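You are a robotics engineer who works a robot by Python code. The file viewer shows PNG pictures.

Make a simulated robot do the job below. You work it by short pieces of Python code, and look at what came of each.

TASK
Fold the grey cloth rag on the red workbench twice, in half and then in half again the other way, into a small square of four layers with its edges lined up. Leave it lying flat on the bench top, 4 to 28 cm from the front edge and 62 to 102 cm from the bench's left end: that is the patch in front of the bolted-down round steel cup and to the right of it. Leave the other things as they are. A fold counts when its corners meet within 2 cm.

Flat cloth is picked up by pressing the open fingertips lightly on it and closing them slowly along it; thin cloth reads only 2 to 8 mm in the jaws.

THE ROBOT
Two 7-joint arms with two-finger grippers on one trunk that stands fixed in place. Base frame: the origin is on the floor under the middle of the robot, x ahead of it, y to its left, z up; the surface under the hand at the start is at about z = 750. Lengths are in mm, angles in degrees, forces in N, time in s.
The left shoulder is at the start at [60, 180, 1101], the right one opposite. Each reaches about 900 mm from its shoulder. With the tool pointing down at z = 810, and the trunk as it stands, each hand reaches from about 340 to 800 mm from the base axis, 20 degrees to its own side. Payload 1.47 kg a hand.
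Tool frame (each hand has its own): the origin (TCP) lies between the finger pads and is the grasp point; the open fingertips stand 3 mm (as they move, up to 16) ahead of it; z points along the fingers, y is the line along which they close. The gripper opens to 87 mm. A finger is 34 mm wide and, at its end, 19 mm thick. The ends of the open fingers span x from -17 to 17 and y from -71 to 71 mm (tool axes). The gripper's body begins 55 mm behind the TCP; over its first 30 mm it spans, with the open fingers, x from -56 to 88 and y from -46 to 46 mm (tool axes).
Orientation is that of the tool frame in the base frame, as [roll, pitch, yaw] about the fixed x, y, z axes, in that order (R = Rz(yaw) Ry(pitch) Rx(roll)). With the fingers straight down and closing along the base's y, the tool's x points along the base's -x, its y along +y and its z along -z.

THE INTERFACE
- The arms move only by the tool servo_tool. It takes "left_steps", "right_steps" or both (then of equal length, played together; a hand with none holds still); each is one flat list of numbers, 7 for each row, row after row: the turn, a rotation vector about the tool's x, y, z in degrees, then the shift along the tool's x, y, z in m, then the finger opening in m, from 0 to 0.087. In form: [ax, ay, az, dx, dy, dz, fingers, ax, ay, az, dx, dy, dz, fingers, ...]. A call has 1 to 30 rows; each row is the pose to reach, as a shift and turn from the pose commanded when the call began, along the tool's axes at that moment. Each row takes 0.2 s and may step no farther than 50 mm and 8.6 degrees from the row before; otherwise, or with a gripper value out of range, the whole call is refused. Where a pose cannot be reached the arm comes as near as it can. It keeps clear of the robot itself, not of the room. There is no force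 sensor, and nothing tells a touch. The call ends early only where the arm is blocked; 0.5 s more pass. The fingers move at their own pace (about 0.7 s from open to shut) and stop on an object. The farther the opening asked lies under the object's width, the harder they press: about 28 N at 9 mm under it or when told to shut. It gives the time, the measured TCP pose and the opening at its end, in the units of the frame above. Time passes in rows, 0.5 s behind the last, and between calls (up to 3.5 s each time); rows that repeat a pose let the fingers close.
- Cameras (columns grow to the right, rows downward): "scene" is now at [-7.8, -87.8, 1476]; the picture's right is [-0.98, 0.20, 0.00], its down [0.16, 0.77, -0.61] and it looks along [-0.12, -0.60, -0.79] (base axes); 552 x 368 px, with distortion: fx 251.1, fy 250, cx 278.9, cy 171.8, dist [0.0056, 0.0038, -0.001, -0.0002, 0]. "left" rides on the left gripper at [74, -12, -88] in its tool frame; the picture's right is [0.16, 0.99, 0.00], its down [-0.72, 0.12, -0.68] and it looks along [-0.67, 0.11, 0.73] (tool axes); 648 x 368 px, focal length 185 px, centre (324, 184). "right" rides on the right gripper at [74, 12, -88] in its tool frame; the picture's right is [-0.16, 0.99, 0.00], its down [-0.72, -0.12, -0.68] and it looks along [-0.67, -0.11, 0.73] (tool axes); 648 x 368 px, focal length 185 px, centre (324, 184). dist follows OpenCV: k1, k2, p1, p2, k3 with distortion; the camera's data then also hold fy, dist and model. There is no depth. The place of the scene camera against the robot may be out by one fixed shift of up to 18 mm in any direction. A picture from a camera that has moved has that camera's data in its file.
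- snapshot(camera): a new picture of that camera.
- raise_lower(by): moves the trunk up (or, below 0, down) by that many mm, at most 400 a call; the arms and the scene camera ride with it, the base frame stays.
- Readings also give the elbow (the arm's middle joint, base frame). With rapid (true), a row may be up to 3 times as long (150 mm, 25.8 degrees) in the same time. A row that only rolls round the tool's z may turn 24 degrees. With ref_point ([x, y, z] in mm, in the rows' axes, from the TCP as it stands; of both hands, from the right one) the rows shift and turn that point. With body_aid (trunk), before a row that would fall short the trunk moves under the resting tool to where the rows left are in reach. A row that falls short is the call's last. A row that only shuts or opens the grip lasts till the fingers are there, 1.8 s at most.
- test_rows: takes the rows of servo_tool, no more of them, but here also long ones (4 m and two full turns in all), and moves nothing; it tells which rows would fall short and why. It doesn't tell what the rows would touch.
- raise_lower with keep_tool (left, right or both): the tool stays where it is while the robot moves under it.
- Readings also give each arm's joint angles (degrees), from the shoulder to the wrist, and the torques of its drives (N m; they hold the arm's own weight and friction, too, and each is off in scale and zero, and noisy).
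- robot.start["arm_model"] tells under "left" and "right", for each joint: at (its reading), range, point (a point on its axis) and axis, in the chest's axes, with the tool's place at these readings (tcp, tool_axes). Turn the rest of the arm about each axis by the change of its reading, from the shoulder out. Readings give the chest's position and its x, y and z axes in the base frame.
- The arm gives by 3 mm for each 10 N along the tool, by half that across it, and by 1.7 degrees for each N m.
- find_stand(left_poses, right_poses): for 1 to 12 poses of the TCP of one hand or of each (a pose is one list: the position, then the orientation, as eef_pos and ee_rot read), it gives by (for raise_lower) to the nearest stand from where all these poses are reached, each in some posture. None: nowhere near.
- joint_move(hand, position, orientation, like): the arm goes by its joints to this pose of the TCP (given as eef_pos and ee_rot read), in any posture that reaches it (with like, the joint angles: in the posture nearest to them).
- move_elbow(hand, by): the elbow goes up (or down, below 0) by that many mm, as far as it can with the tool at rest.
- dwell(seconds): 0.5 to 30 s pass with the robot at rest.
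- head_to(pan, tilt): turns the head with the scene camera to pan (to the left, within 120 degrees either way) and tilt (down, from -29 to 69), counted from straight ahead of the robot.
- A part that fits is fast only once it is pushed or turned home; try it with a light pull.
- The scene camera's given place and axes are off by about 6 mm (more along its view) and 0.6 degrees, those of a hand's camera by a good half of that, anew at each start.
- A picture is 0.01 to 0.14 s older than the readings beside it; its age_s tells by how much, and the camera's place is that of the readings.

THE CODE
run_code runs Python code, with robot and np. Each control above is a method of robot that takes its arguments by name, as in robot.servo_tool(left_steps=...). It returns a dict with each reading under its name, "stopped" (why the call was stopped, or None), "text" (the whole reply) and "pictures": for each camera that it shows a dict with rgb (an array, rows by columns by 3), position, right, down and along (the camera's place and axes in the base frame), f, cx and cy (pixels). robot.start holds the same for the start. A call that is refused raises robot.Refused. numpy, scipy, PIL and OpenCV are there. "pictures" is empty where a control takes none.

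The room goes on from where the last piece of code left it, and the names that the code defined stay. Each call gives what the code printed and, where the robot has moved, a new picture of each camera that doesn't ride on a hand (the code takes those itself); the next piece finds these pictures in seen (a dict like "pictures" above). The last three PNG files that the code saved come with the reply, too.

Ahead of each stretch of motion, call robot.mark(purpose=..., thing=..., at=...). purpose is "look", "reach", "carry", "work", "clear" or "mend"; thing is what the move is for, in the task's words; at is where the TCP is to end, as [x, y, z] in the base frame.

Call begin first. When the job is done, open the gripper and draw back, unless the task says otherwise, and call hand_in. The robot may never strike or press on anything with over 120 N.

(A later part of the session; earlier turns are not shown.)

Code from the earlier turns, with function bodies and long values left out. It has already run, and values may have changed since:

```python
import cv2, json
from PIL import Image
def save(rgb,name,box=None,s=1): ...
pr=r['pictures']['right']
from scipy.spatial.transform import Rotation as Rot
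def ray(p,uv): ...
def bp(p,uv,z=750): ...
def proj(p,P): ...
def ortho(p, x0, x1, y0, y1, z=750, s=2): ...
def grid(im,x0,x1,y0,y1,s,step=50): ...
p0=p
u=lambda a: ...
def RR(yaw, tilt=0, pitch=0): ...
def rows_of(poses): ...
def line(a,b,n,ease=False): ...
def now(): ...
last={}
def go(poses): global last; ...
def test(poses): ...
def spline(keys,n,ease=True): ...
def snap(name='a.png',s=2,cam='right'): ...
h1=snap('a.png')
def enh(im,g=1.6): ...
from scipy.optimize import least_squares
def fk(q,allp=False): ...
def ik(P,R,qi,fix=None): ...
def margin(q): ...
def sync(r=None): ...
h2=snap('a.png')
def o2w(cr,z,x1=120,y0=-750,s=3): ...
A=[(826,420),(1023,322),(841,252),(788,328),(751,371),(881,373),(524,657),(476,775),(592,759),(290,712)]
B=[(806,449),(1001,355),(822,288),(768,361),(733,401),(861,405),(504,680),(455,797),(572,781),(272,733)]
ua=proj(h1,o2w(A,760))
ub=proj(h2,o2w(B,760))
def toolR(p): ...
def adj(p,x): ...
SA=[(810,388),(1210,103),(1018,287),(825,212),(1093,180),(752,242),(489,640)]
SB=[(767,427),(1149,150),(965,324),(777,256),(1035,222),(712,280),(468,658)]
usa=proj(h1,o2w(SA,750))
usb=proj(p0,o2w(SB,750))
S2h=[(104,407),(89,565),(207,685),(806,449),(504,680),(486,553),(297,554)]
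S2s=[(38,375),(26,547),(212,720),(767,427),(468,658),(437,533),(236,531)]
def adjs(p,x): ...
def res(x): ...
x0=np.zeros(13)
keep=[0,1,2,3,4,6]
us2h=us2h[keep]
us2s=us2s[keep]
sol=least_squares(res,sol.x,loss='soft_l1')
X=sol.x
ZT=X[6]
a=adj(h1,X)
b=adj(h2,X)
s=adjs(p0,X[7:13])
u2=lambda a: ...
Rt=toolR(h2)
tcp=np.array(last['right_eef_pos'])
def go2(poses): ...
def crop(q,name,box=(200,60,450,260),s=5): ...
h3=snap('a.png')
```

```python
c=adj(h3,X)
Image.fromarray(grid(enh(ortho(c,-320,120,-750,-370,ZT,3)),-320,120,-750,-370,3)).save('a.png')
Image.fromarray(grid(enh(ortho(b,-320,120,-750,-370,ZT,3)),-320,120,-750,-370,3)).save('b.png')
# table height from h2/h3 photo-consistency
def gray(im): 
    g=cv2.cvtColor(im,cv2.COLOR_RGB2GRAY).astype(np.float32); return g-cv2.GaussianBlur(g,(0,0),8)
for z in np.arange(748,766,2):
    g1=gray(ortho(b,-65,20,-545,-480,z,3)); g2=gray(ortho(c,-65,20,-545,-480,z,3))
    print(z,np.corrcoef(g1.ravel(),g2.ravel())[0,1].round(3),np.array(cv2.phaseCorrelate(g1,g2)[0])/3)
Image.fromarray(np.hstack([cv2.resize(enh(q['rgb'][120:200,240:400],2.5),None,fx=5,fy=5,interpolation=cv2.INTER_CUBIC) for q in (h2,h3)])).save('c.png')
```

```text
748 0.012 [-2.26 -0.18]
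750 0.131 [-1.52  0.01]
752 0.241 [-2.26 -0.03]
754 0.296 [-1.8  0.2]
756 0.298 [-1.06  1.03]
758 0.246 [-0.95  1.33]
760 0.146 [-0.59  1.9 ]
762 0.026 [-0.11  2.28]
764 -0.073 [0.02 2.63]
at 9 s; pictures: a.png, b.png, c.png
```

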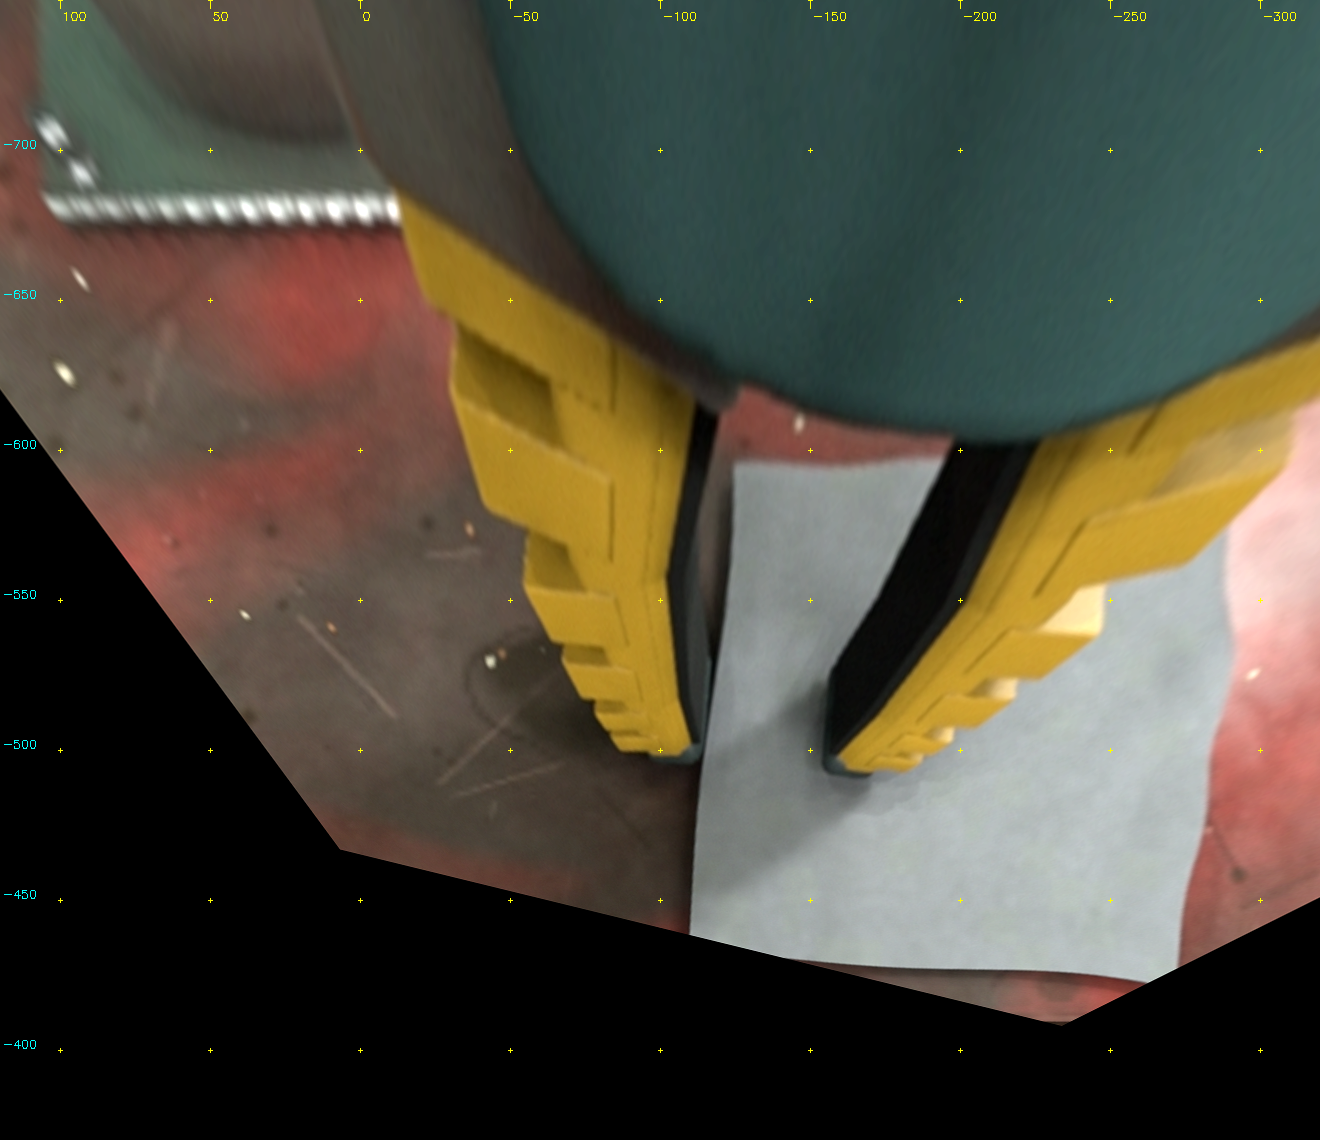

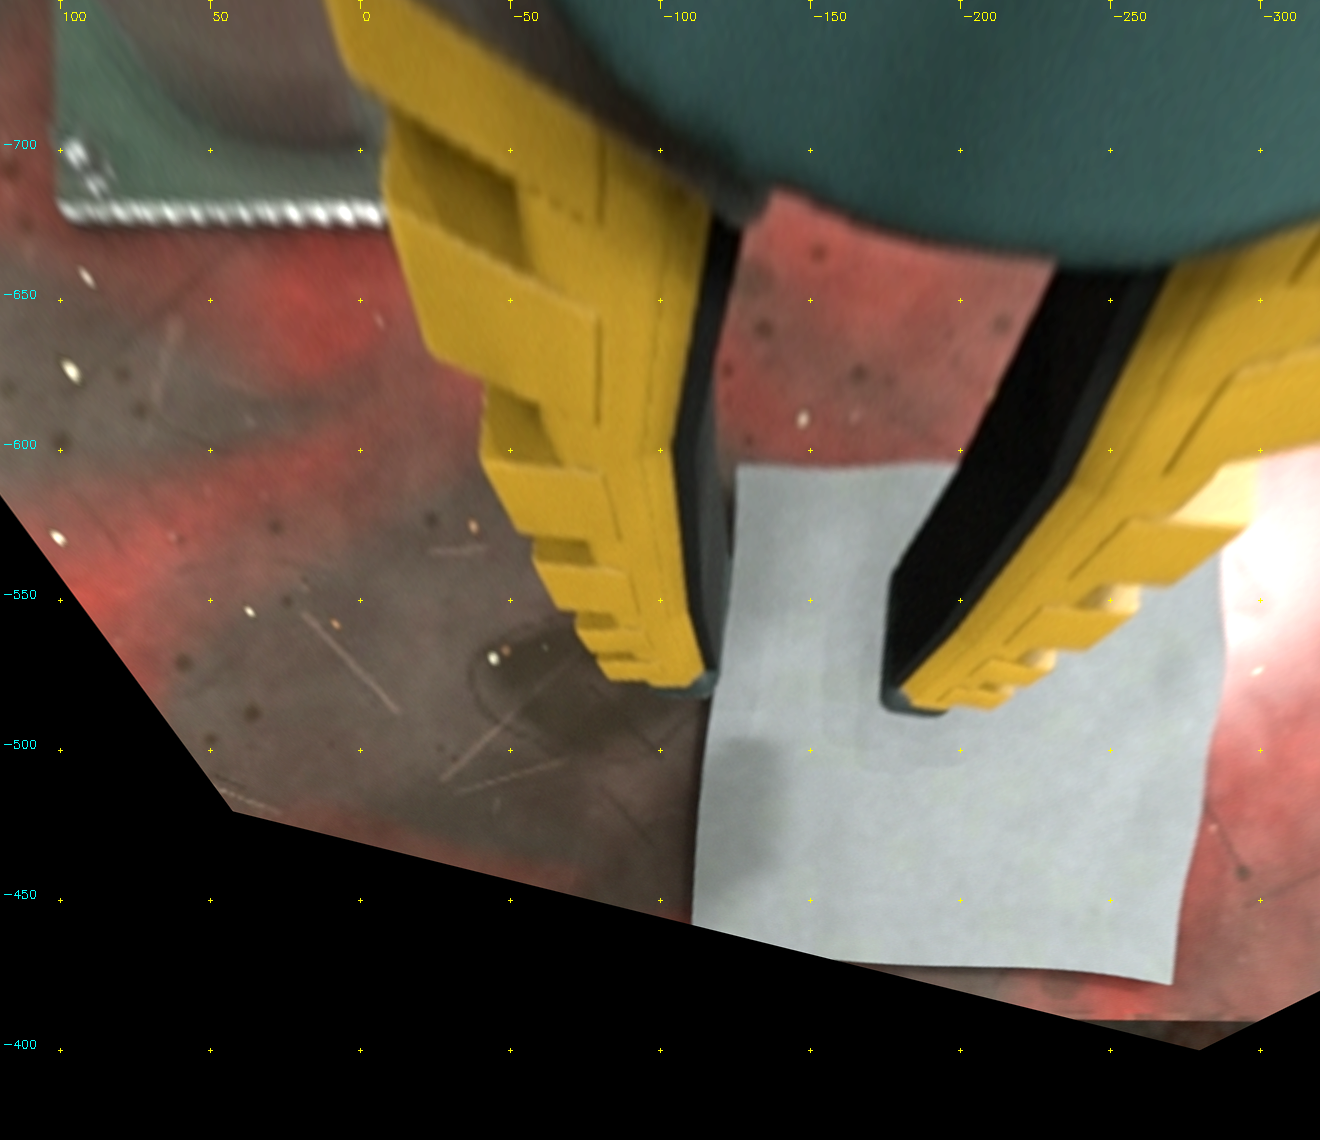

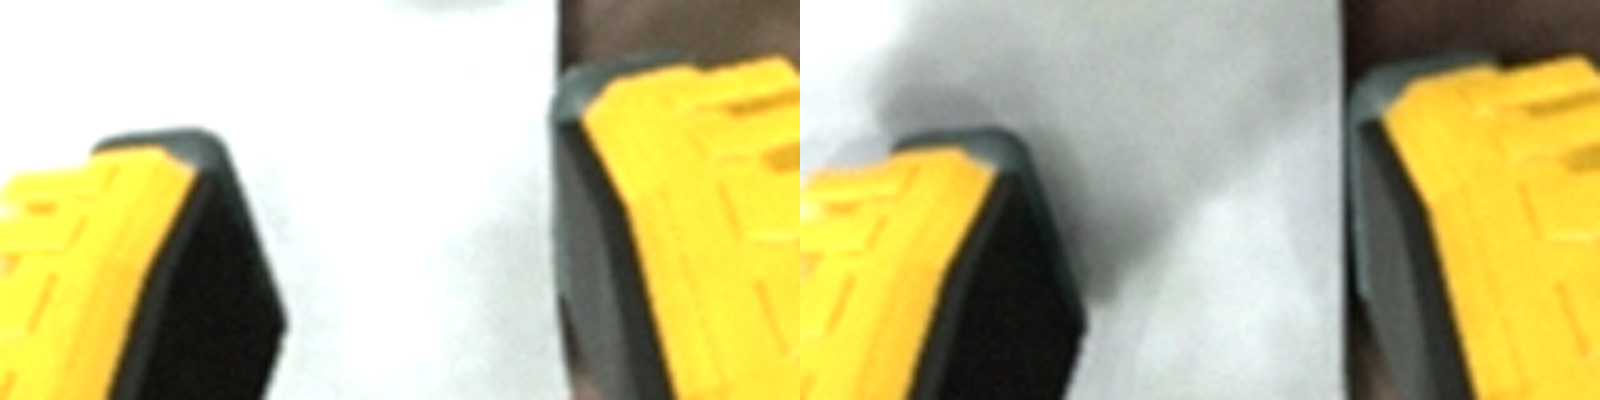

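```python
robot.mark(purpose='reach',thing='grey cloth rag',at=[-134,-510,763])
r=go2([([-134,-510.5,765],RR(85),36),([-134,-510.5,763],RR(85),36)])
h4=snap('a.png'); crop(h4,'b.png')
```

```text
stopped None t 9.8 cmd [-134.  -510.5  763. ] got [-135.3, -510.8, 767.6] [-179.4, -0.2, 85.0] w 38.7
  q [104.6, 36.4, -16.2, 121.3, 75.1, 18.3, -92.6] tau [2.37, -14.64, 0.39, -1.08, -0.23, 0.52, 0.16] elbow [-13.0, -494.4, 1278.1] chest [31.3, 0.4, 1100.6]
at 10 s; pictures: scene, a.png, b.png
```

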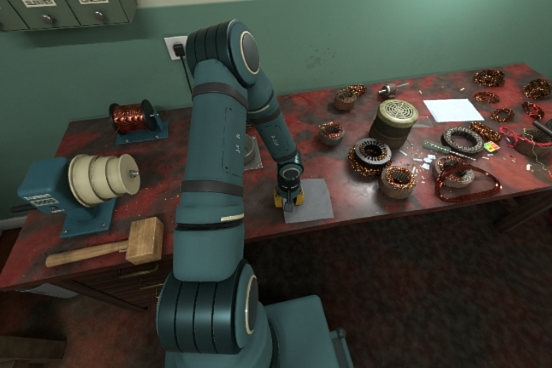

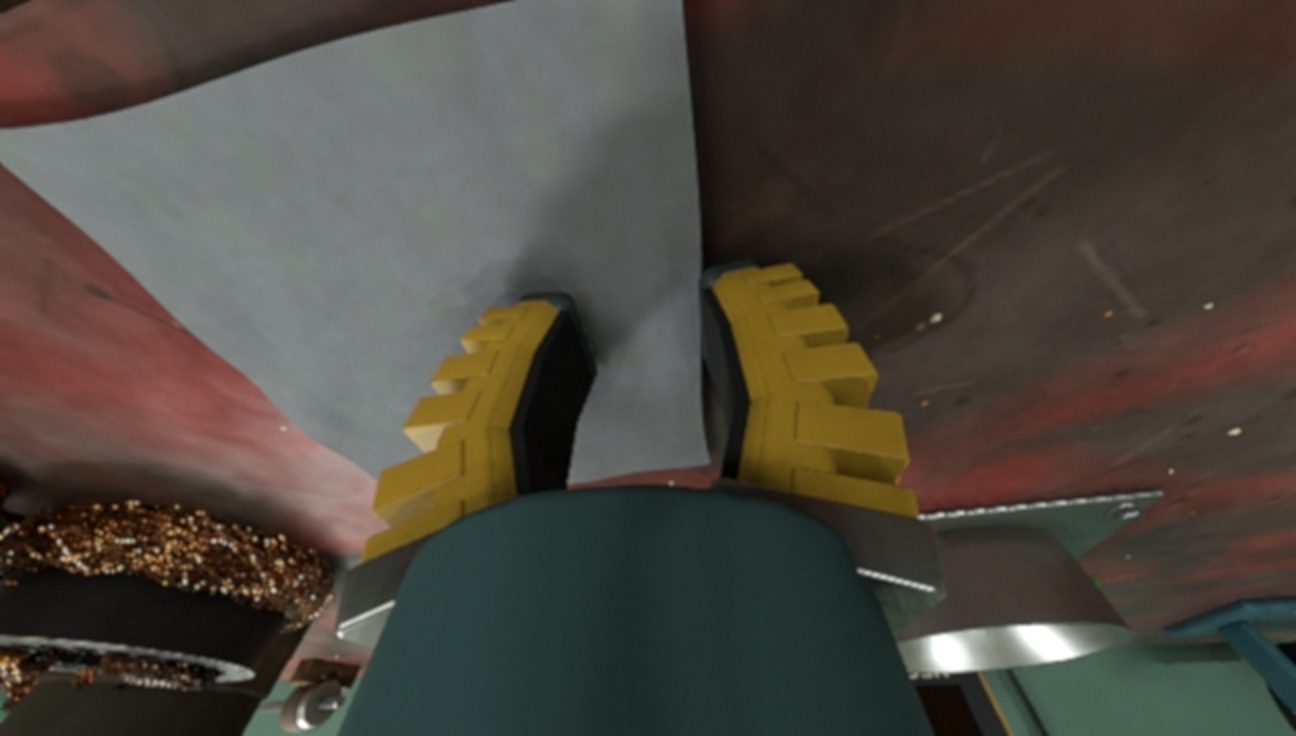

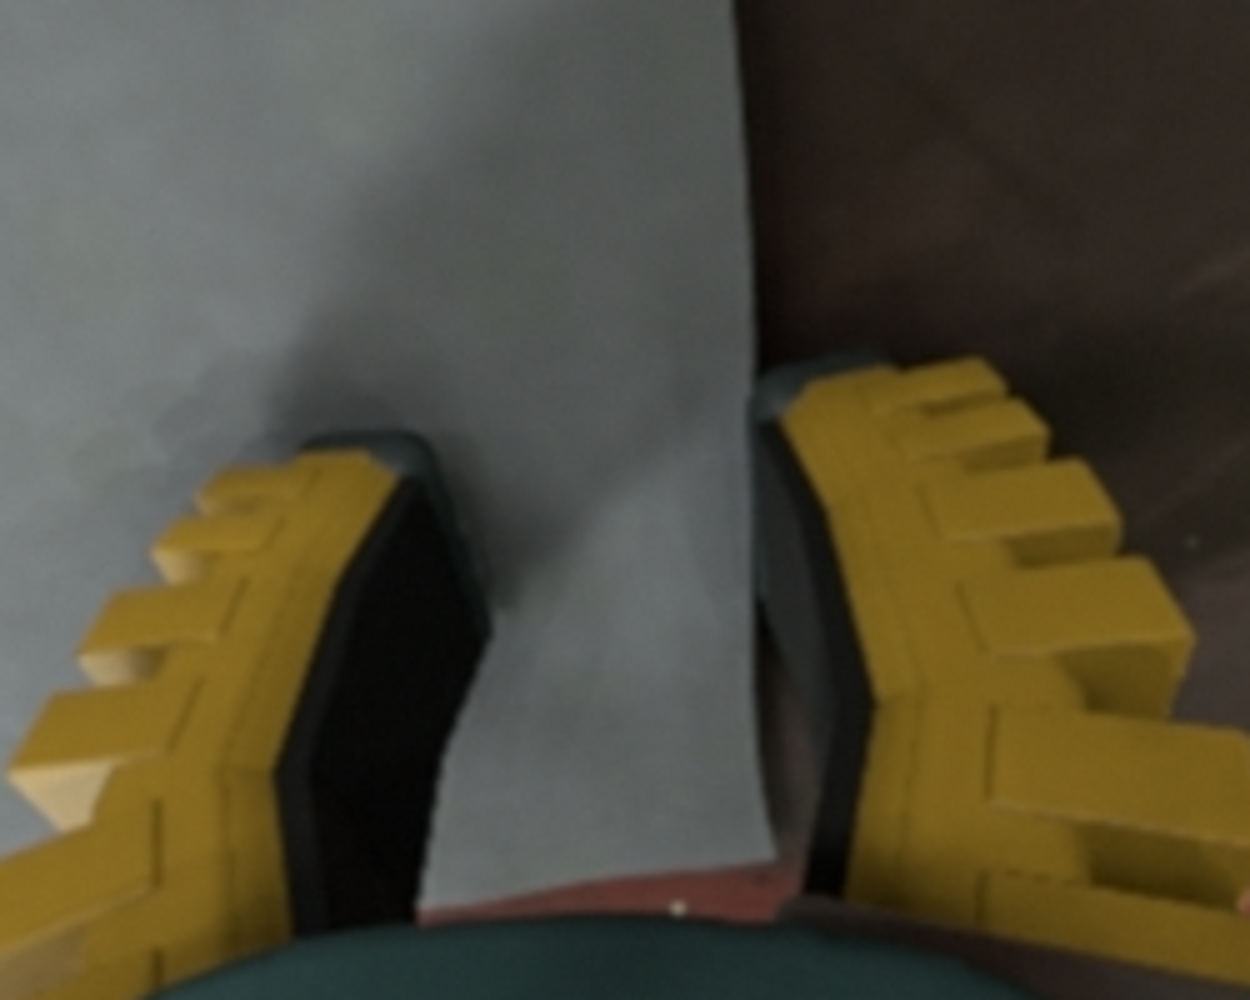

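```python
robot.mark(purpose='reach',thing='grey cloth rag',at=[-134,-510,765])
r=go2([([-134,-510.5,z],RR(85),w) for z,w in [(764,32),(765,28),(765,24),(765.5,20)]])
h5=snap('a.png'); crop(h5,'b.png')
```

```text
stopped None t 11.3 cmd [-134.  -510.5  765.5] got [-133.5, -511.3, 768.2] [-179.5, 0.0, 85.1] w 21.9
  q [105.0, 36.2, -15.8, 121.5, 75.7, 18.1, -93.3] tau [2.81, -16.34, -0.47, -0.67, -0.44, 0.5, 0.17] elbow [-12.8, -492.1, 1275.8] chest [31.2, 0.2, 1100.5]
at 11 s; pictures: scene, a.png, b.png
```

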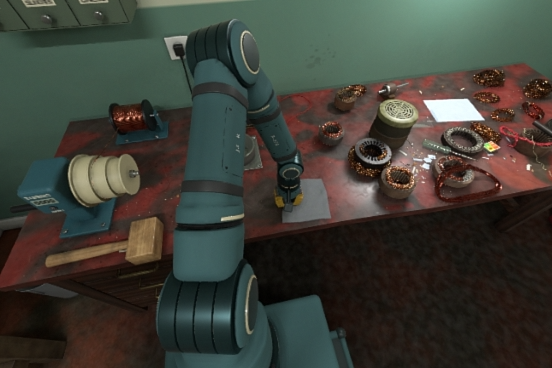

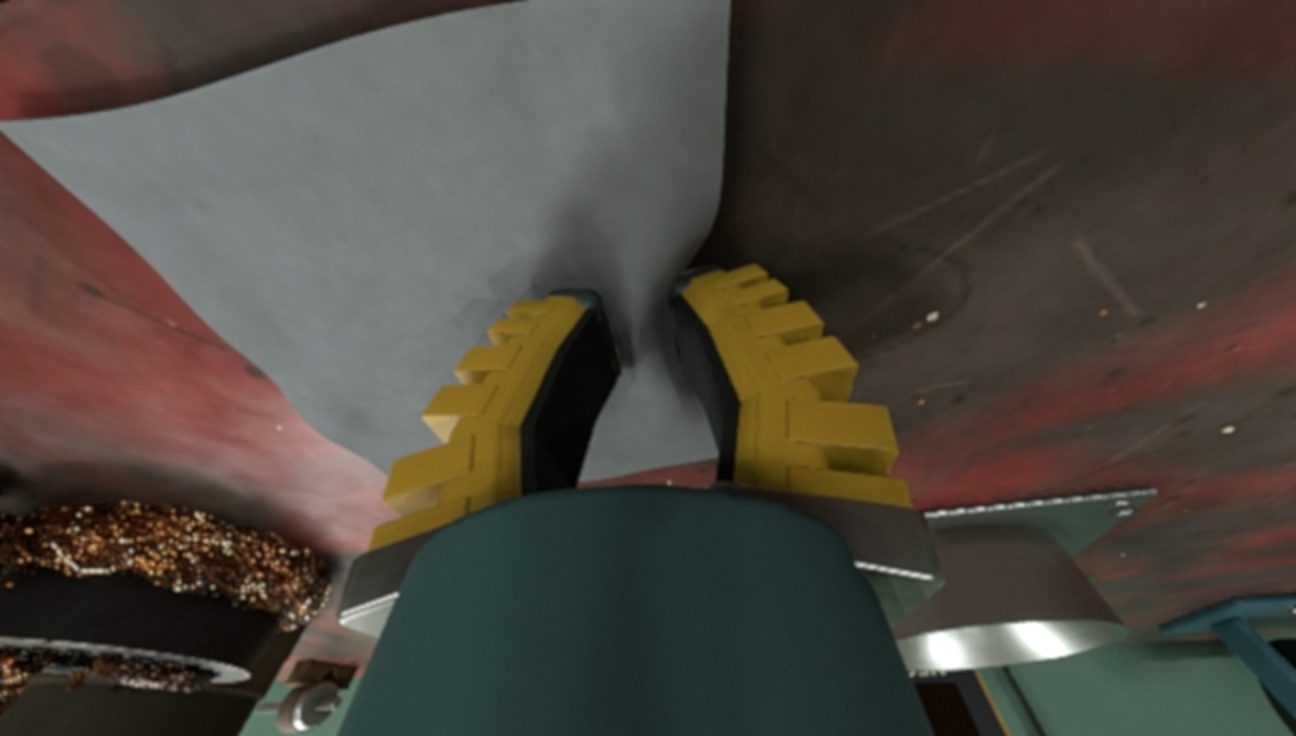

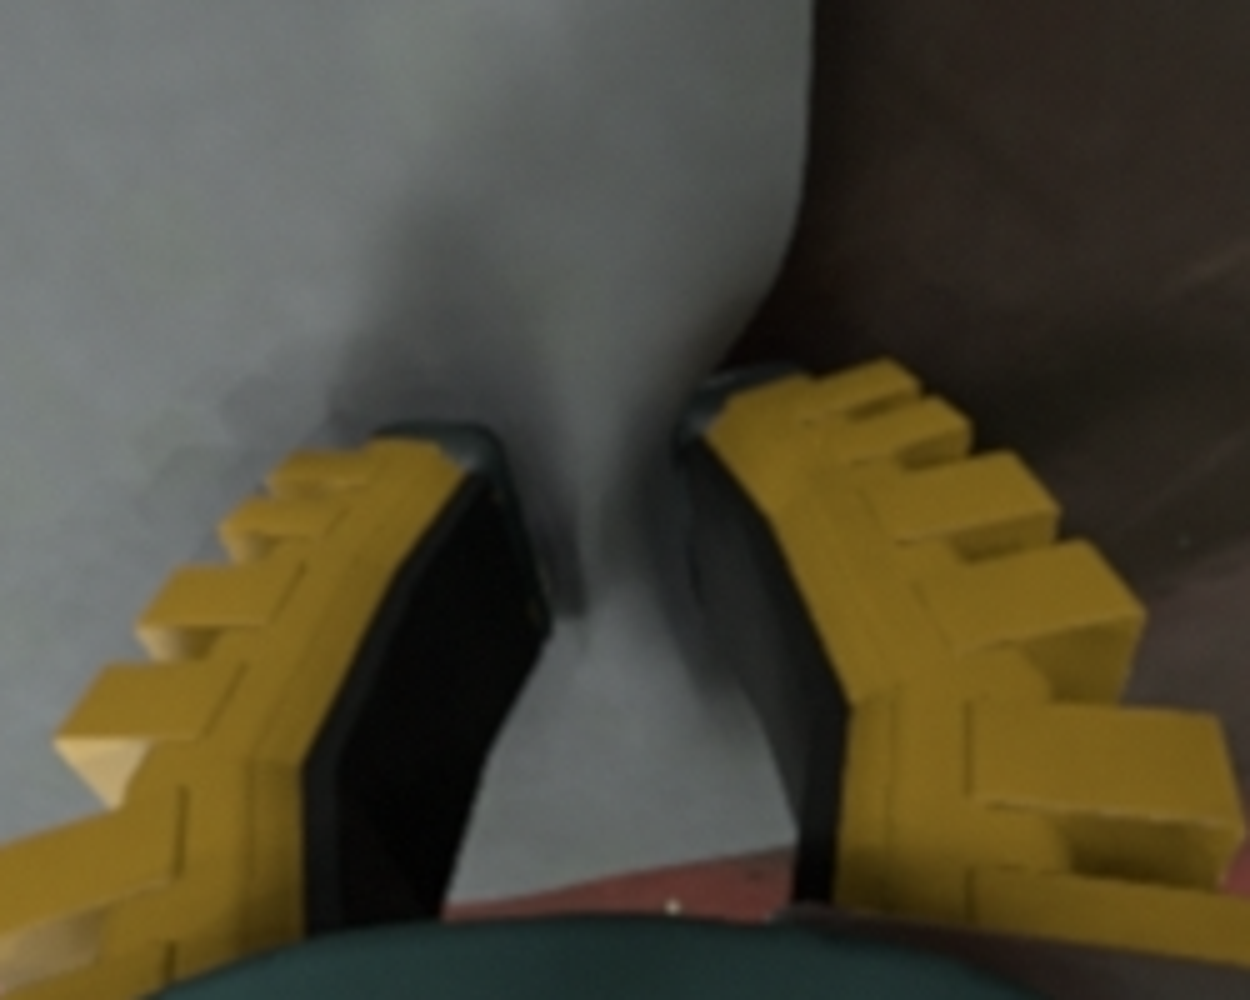

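```python
r=go2([([-134,-510.5,z],RR(85),w) for z,w in [(765.5,16),(765.5,12),(766,8),(766,4),(766,0)]])
h6=snap('a.png'); crop(h6,'b.png'); save(last['pictures']['scene']['rgb'] if 'scene' in last['pictures'] else snap(None,cam='scene')['rgb'],'c.png',(250,150,370,240),10)
```

```text
stopped None t 17.9 cmd [-134.  -510.5  766. ] got [-133.3, -511.4, 767.9] [-179.5, -0.1, 85.0] w 7.1
  q [104.7, 36.3, -16.0, 121.4, 75.3, 18.2, -92.6] tau [3.06, -17.43, -0.6, -1.39, -0.39, 0.38, 0.16] elbow [-13.8, -495.8, 1277.1] chest [31.2, 0.1, 1100.5]
at 18 s; pictures: scene, a.png, b.png, c.png
```

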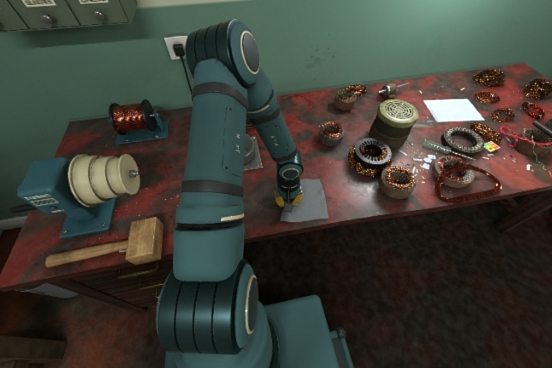

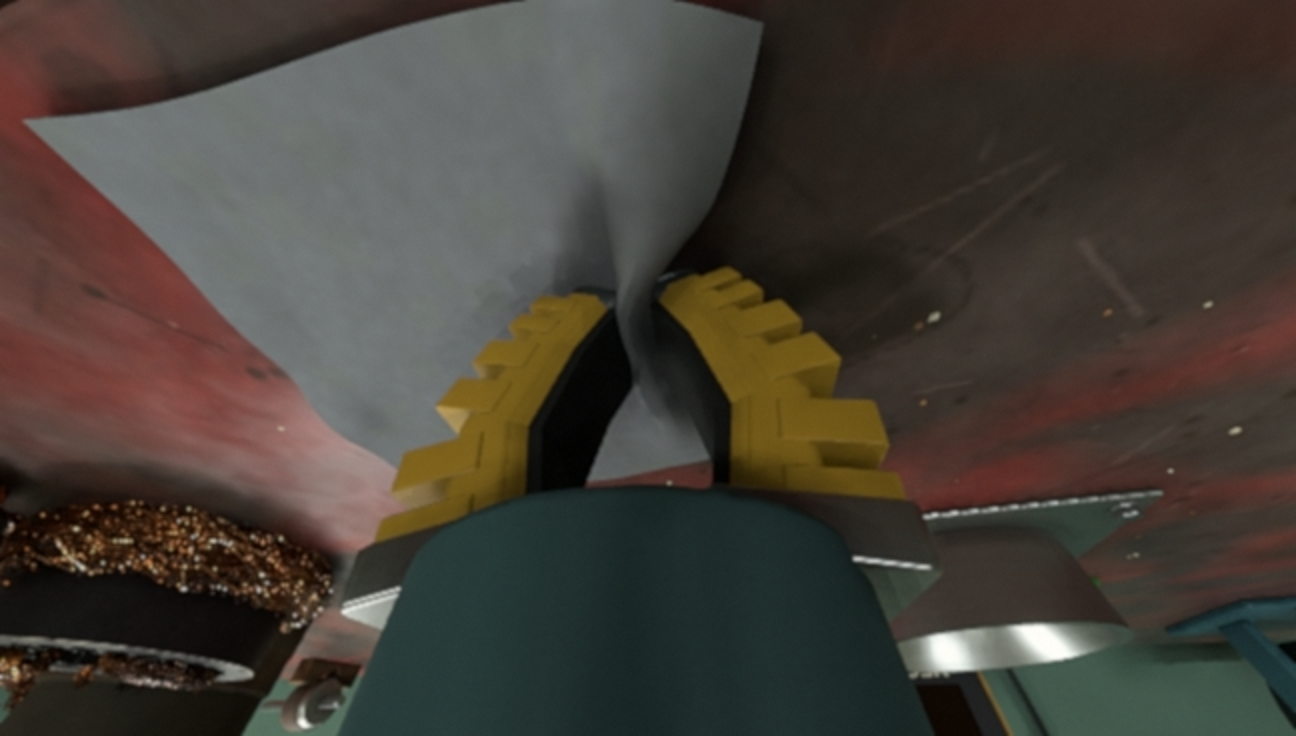

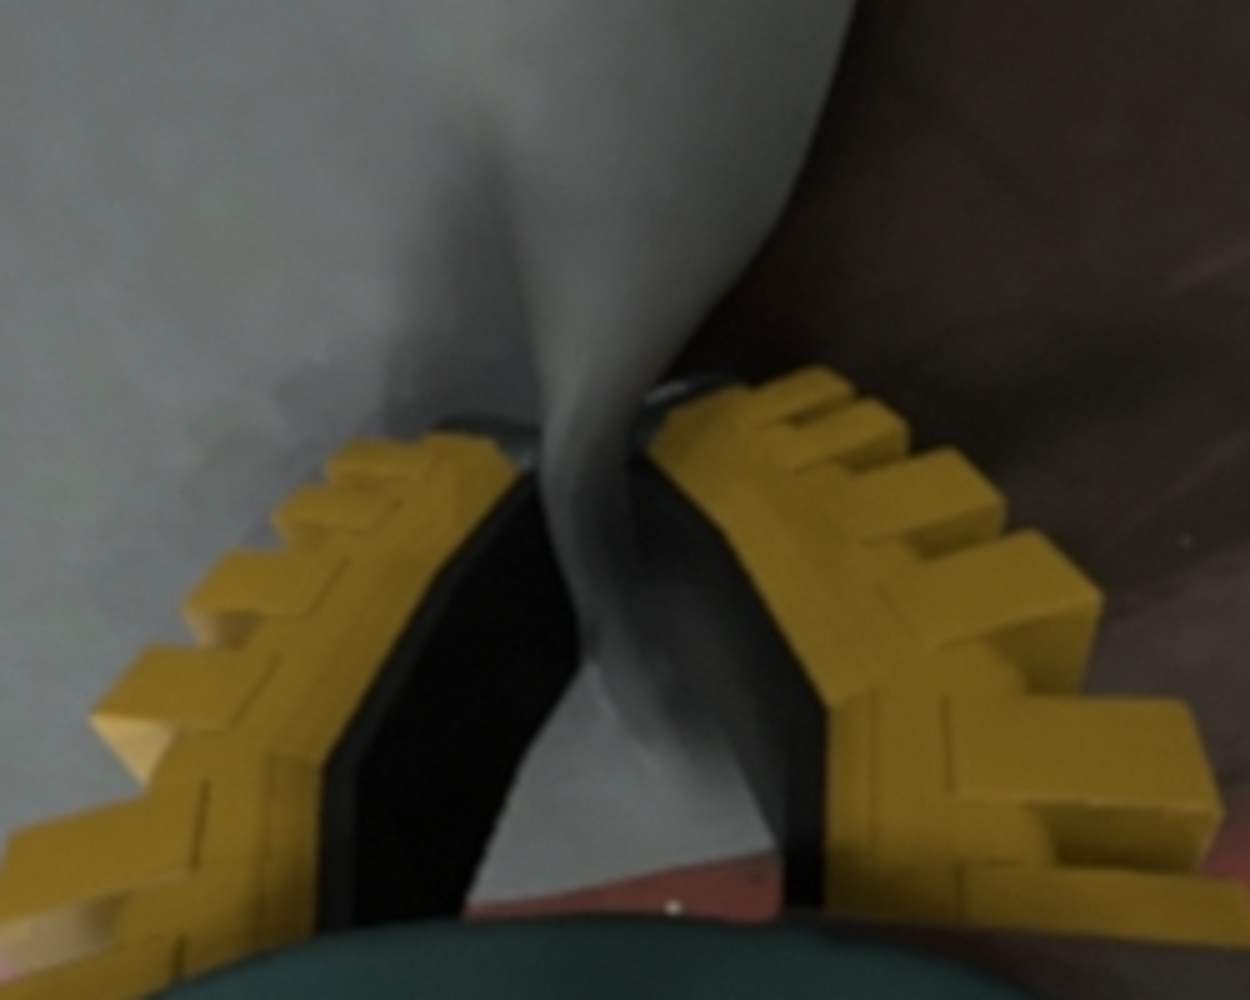

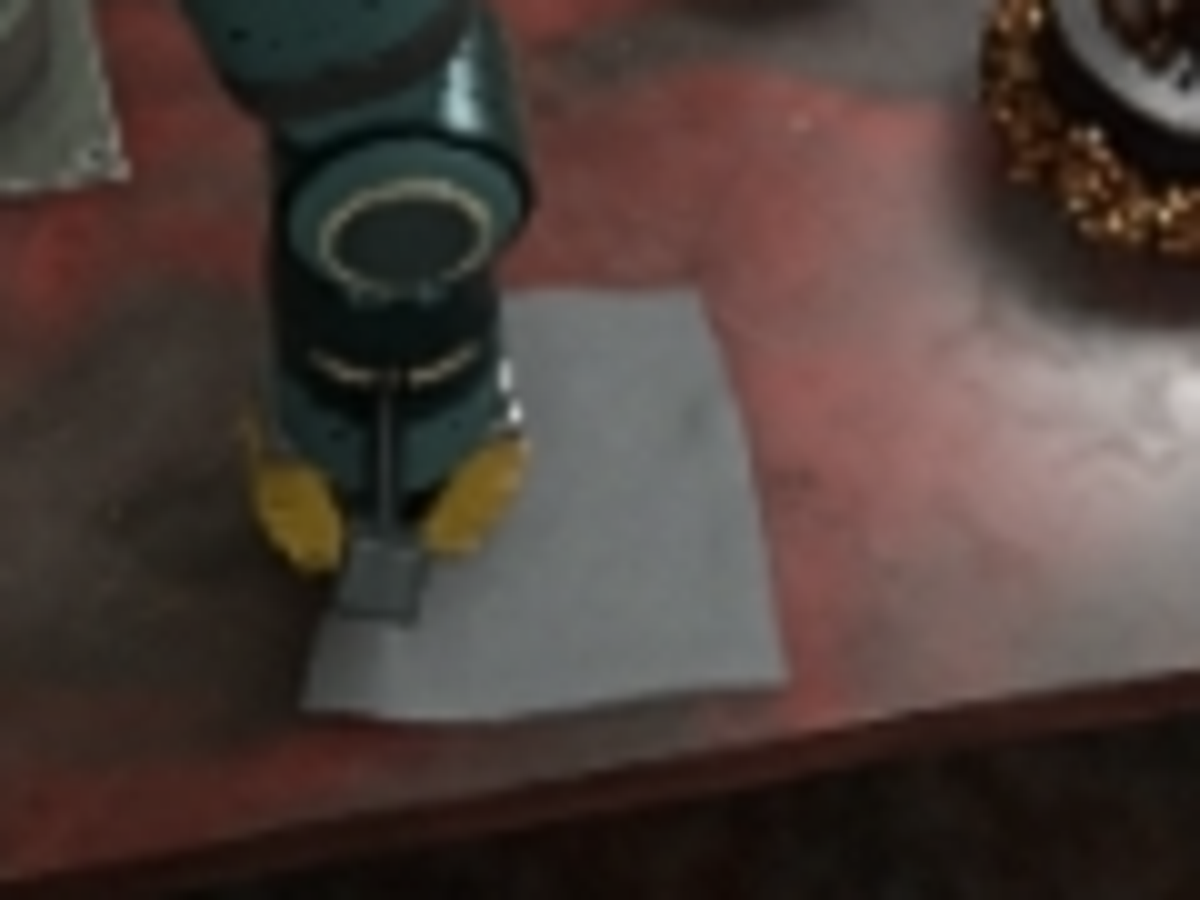

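```python
TIP=15
def tp(T,R,w): return (np.array(T,float)-TIP*R.as_matrix()[:,2],R,w)
ux=np.array([-np.cos(np.radians(5)),np.sin(np.radians(5)),0])   # fold direction
T0=np.array([-134,-510.5,753.])
def arc(d,h,tilt,w=0): return tp(T0+ux*d+[0,0,h],RR(85,tilt),w)
path=[arc(1,8,-1),arc(4,19,-4),arc(10,31,-8),arc(19,42,-13),arc(30,50,-19),arc(41,54,-24),arc(48,55,-27)]
test(path+[arc(90,20,-45)])
robot.mark(purpose='work',thing='grey cloth rag',at=list(path[-1][0].round()))
r=go2(path)
def look():
    h=snap('a.png'); s_=snap(None,cam='scene'); save(s_['rgb'],'c.png',(260,150,380,240),10); return h,s_
h7,s7=look()
```

```text
every row is in reach
stopped None t 19.8 cmd [-188.6 -505.7  821.4] got [-188.3, -506.5, 821.7] [153.4, -0.3, 85.2] w 7.2
  q [116.2, 40.6, -24.1, 107.3, 60.2, 60.7, -89.2] tau [5.6, -19.78, -2.39, -3.24, -0.25, 0.61, 0.13] elbow [-70.6, -479.3, 1262.3] chest [30.7, -0.1, 1100.3]
at 20 s; pictures: scene, a.png, c.png
```

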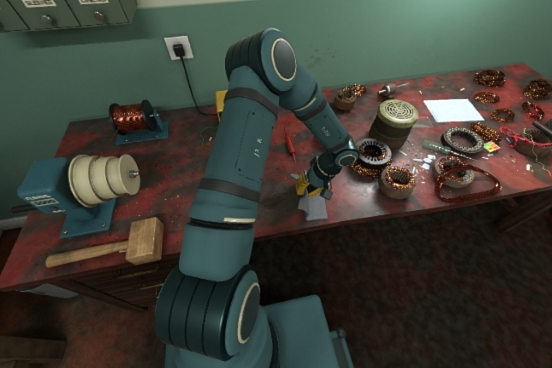

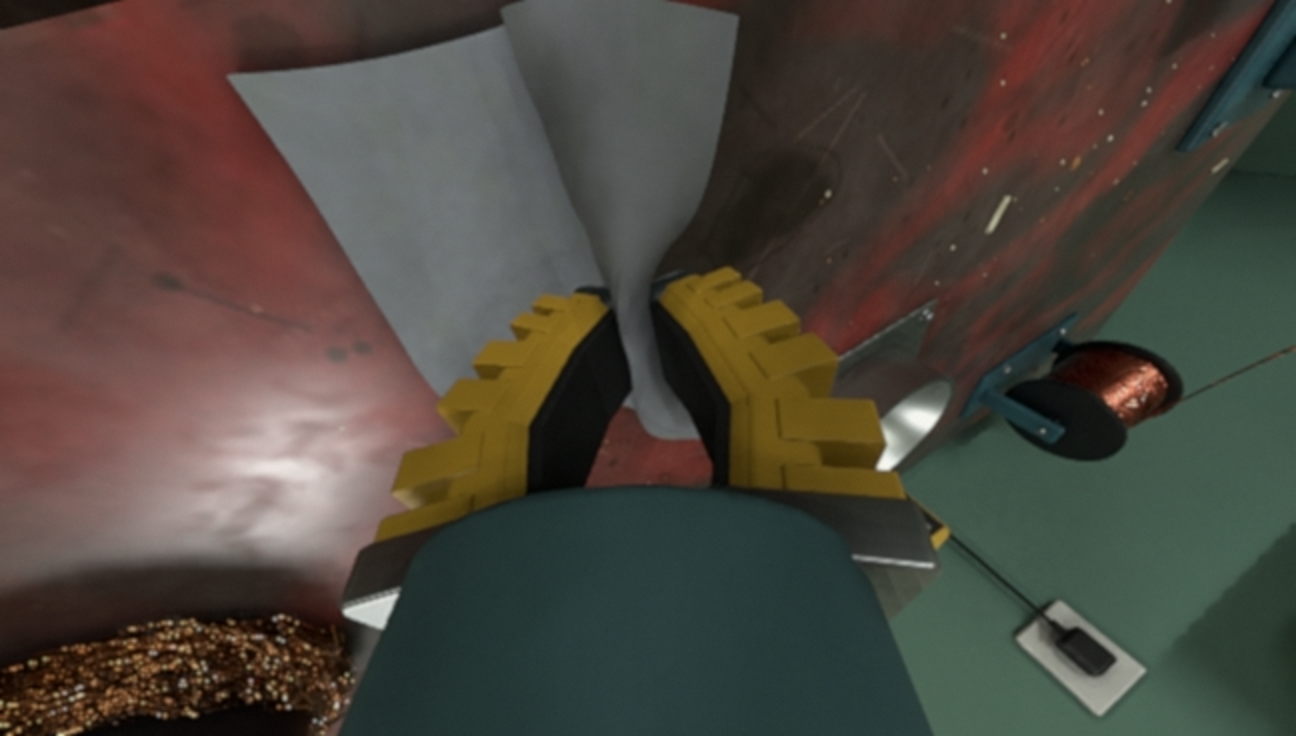

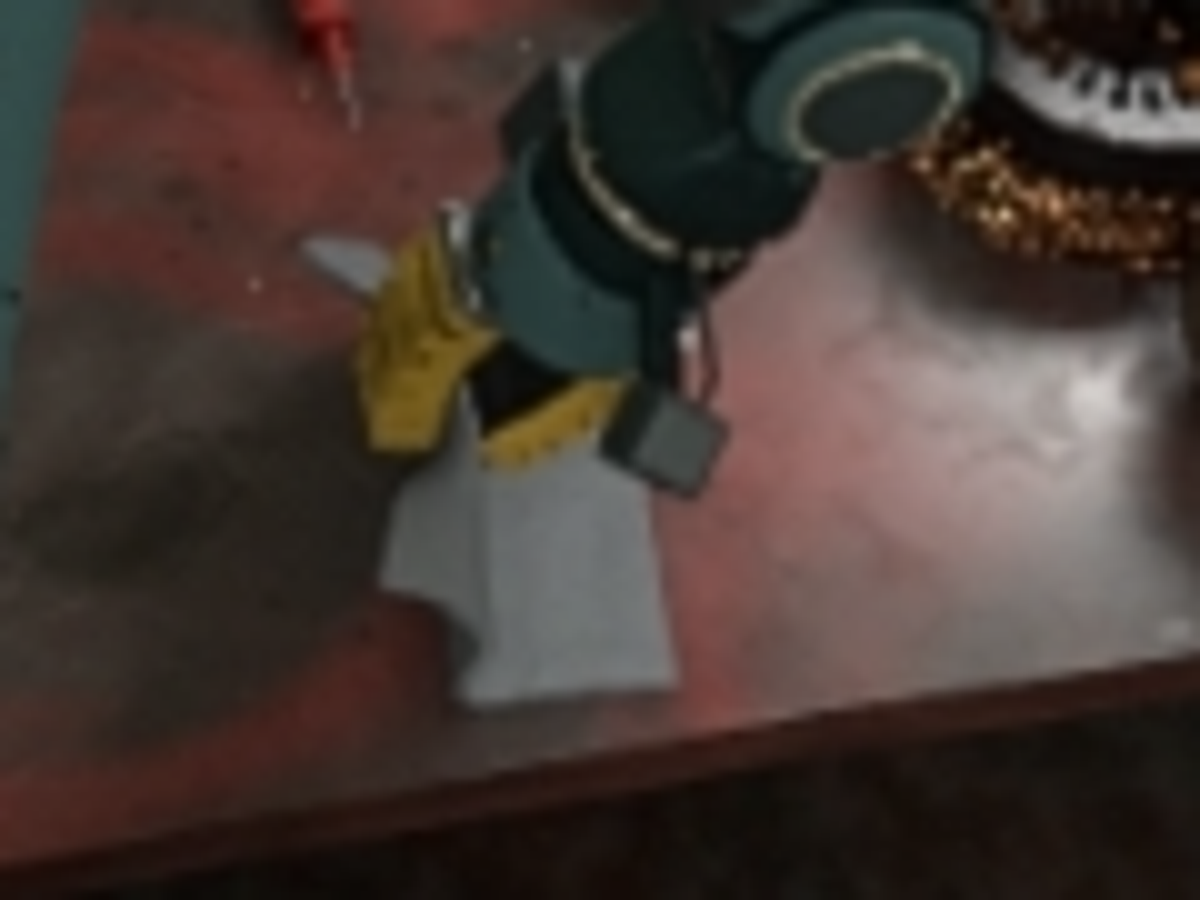

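```python
def tri(pa,ua_,pb,ub_):
    A_=np.zeros((3,3)); b_=np.zeros(3); L=[]
    for p_,u_ in ((pa,ua_),(pb,ub_)):
        d=ray(p_,[u_])[0]; d/=np.linalg.norm(d); Mx=np.eye(3)-np.outer(d,d); A_+=Mx; b_+=Mx@np.array(p_['position']); L.append((Mx,np.array(p_['position'])))
    P=np.linalg.solve(A_,b_); return P,np.linalg.norm(L[0][0]@(P-L[0][1]))*2
sc=lambda a,o=(260,150):(np.array(a,float)+0.5)/10-0.5+np.array(o)
c=adj(h7,X); s=adjs(s7,X[7:13])
print('C',tri(c,u2([228,75]),s,sc([678,686])))
print('D',tri(c,u2([738,16]),s,sc([381,585])))
print('edge',bp(c,u2([[228,75],[330,235],[437,395],[505,25]]),ZT+2))
print('scene',bp(s,sc([[678,686],[643,480],[462,700]]),ZT+2))
Image.fromarray(grid(enh(ortho(c,-320,-60,-650,-390,ZT+2,4)),-320,-60,-650,-390,4)).save('b.png')
```

```text
C (array([-246.68, -423.73,  755.61]), np.float64(4.932507952259337))
D (array([-147.39, -442.36,  821.44]), np.float64(3.922957448822939))
edge [[-248.42 -423.61  758.7 ]
 [-255.32 -461.44  758.7 ]
 [-266.22 -530.4   758.7 ]
 [-181.06 -430.15  758.7 ]]
scene [[-243.13 -422.31  758.7 ]
 [-257.01 -498.9   758.7 ]
 [-174.13 -432.12  758.7 ]]
at 20 s; pictures: b.png
```

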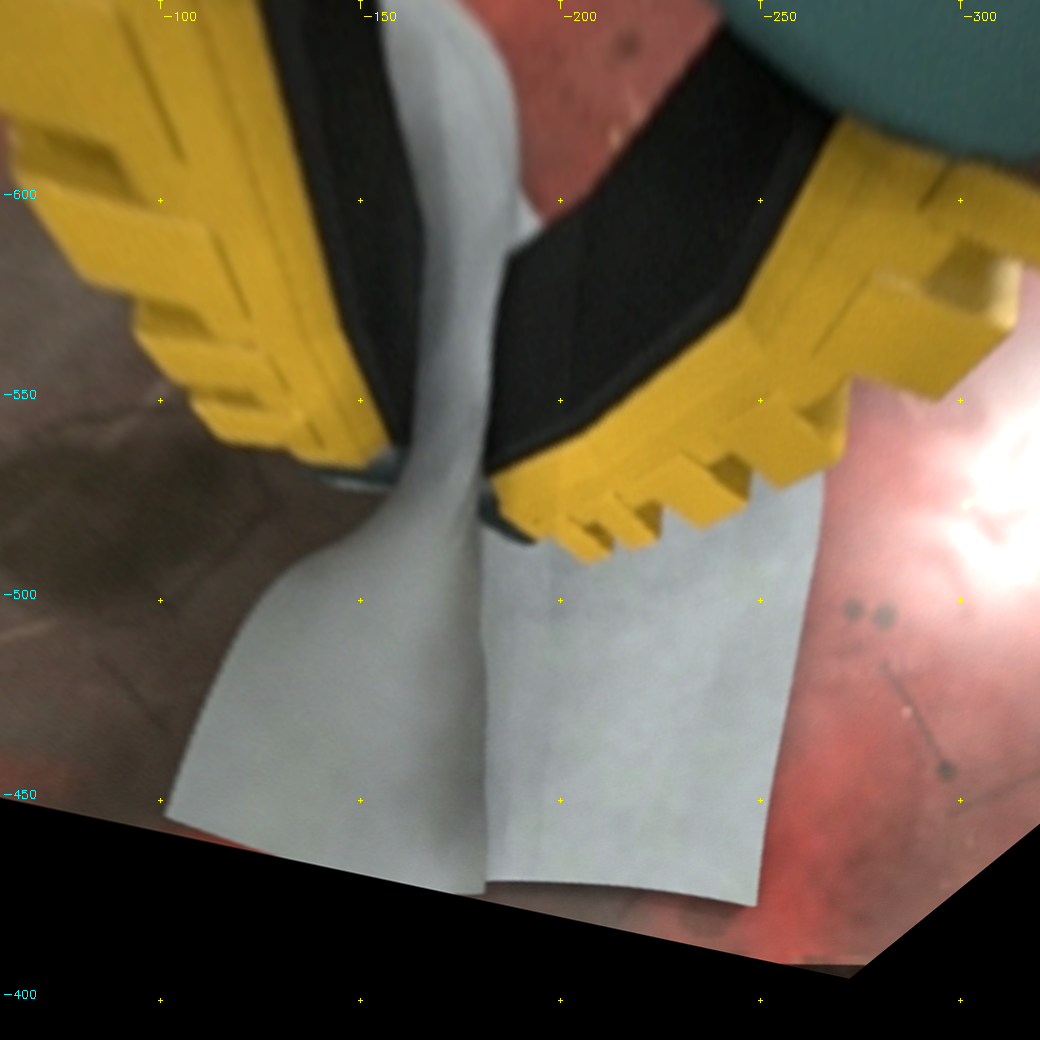

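```python
path=[arc(57,54,-31),arc(68,49,-36),arc(78,41,-41),arc(86,31,-45),arc(90,23,-48)]
test(path)
robot.mark(purpose='work',thing='grey cloth rag',at=list(path[-1][0].round()))
r=go2(path)
h8,s8=look()
```

```text
every row is in reach
stopped None t 21.6 cmd [-234.8 -501.7  786. ] got [-233.1, -502.5, 786.3] [132.2, -0.2, 85.2] w 7.2
  q [120.0, 61.5, -32.6, 85.2, 66.7, 93.0, -92.5] tau [6.78, -22.9, -4.39, -2.6, -0.37, 1.01, 0.15] elbow [-123.4, -492.6, 1142.4] chest [30.7, -0.3, 1100.7]
at 22 s; pictures: scene, a.png, c.png
```

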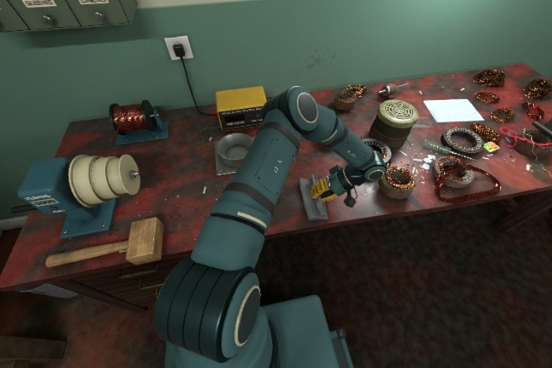

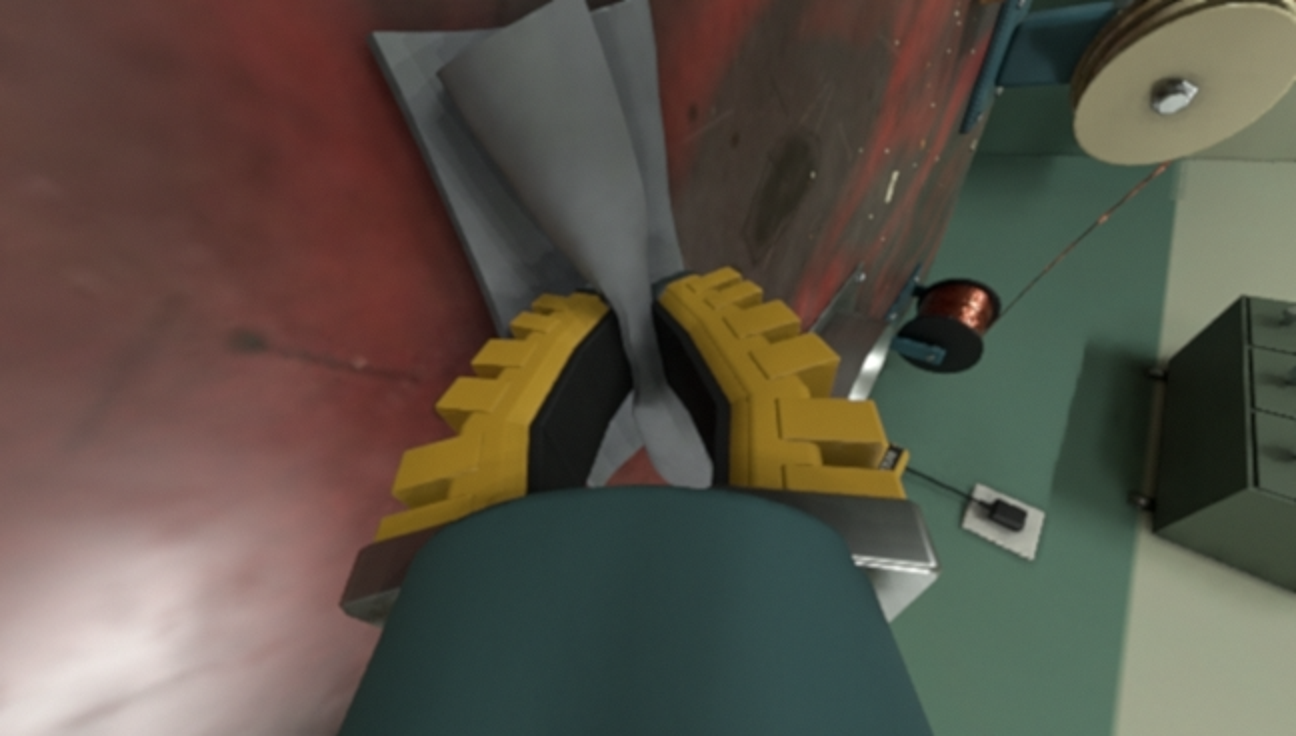

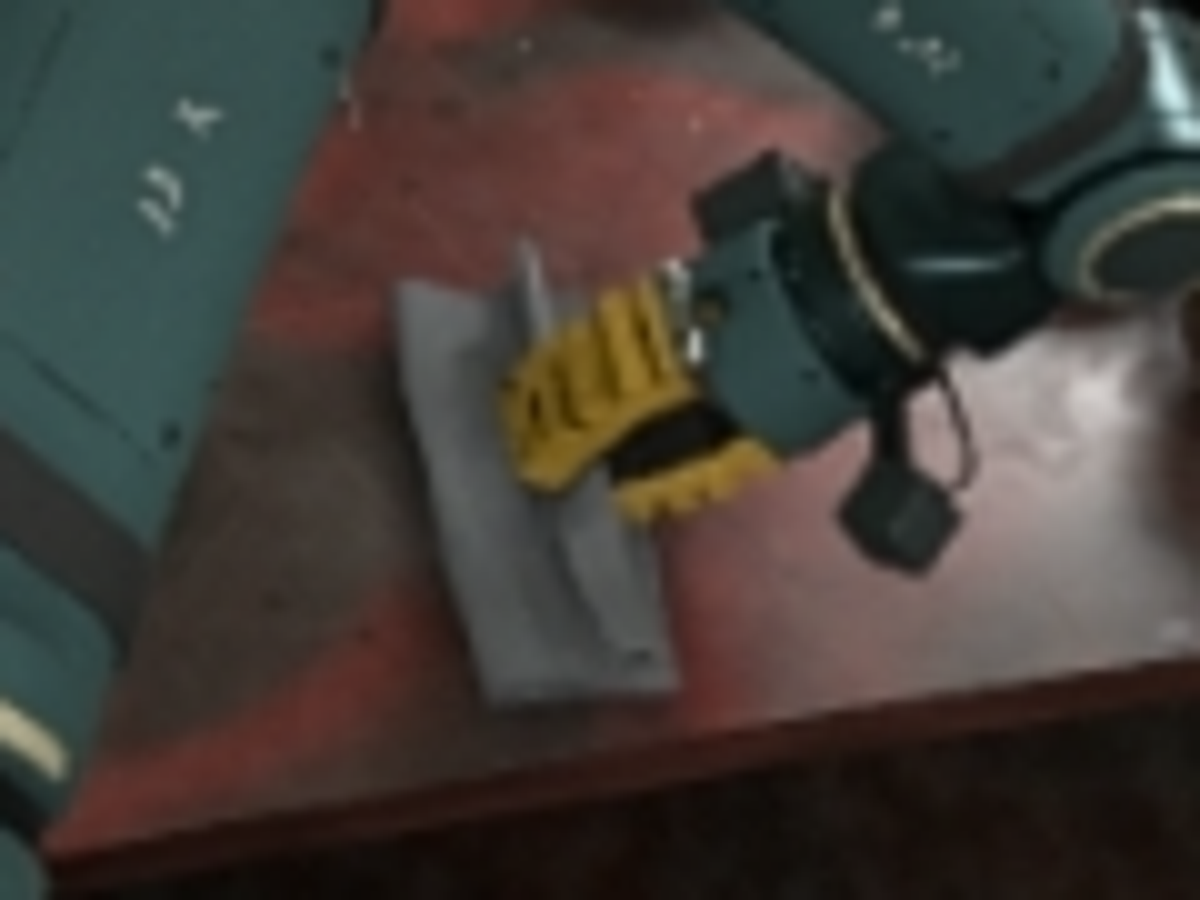

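```python
c=adj(h8,X); s=adjs(s8,X[7:13])
print('C',tri(c,u2([372,33]),s,sc([678,688])))
print('fold front',tri(c,u2([646,-3]),s,sc([488,700])))
print('D',tri(c,u2([578,-5]),s,sc([605,650])))
for z in (757,762,767):
    print(z,'scene',bp(s,sc([[678,688],[488,700],[440,520],[398,283]]),z)[:,:2].tolist())
    print(z,'hand',bp(c,u2([[372,33],[500,335],[648,2],[668,180],[683,268]]),z)[:,:2].tolist())
save(h8['rgb'],'b.png',(160,0,400,250),5)
```

```text
C (array([-246.42, -424.69,  750.26]), np.float64(2.396047604612457))
fold front (array([-181.7 , -430.33,  761.04]), np.float64(1.5989776796302002))
D (array([-218.85, -428.41,  779.2 ]), np.float64(2.9115418677781424))
757 scene [[-243.63434648301592, -422.6316542533606], [-182.81876627496135, -431.397220437117], [-185.97316873600332, -499.38202614142665], [-198.12385496719898, -598.6879098701692]]
757 hand [[-249.60149138372788, -423.99560344710505], [-260.65922023903147, -487.86385189858936], [-176.12085006009423, -432.2894942837633], [-179.96550461239036, -478.2779886914335], [-179.7466234659974, -515.1554194664889]]
762 scene [[-242.03494575441636, -420.32807839171153], [-181.63723273988018, -429.0334158885382], [-184.76996112827308, -496.5510942569848], [-196.83715932667548, -595.1746418016176]]
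762 hand [[-251.3876696622625, -424.180762126825], [-261.8653021595634, -484.69843662198116], [-181.76187529439397, -432.0395495230774], [-185.4048365213473, -475.61545464907766], [-185.1974380363145, -510.55826905172614]]
767 scene [[-240.43554502581685, -418.02450253006253], [-180.45569920479898, -426.6696113399594], [-183.56675352054287, -493.72016237254303], [-195.550463686152, -591.661373733066]]
767 hand [[-253.17384794079715, -424.3659208065449], [-263.07138408009536, -481.53302134537296], [-187.40290052869375, -431.7896047623915], [-190.84416843030422, -472.9529206067219], [-190.64825260663162, -505.9611186369634]]
at 22 s; pictures: b.png
```

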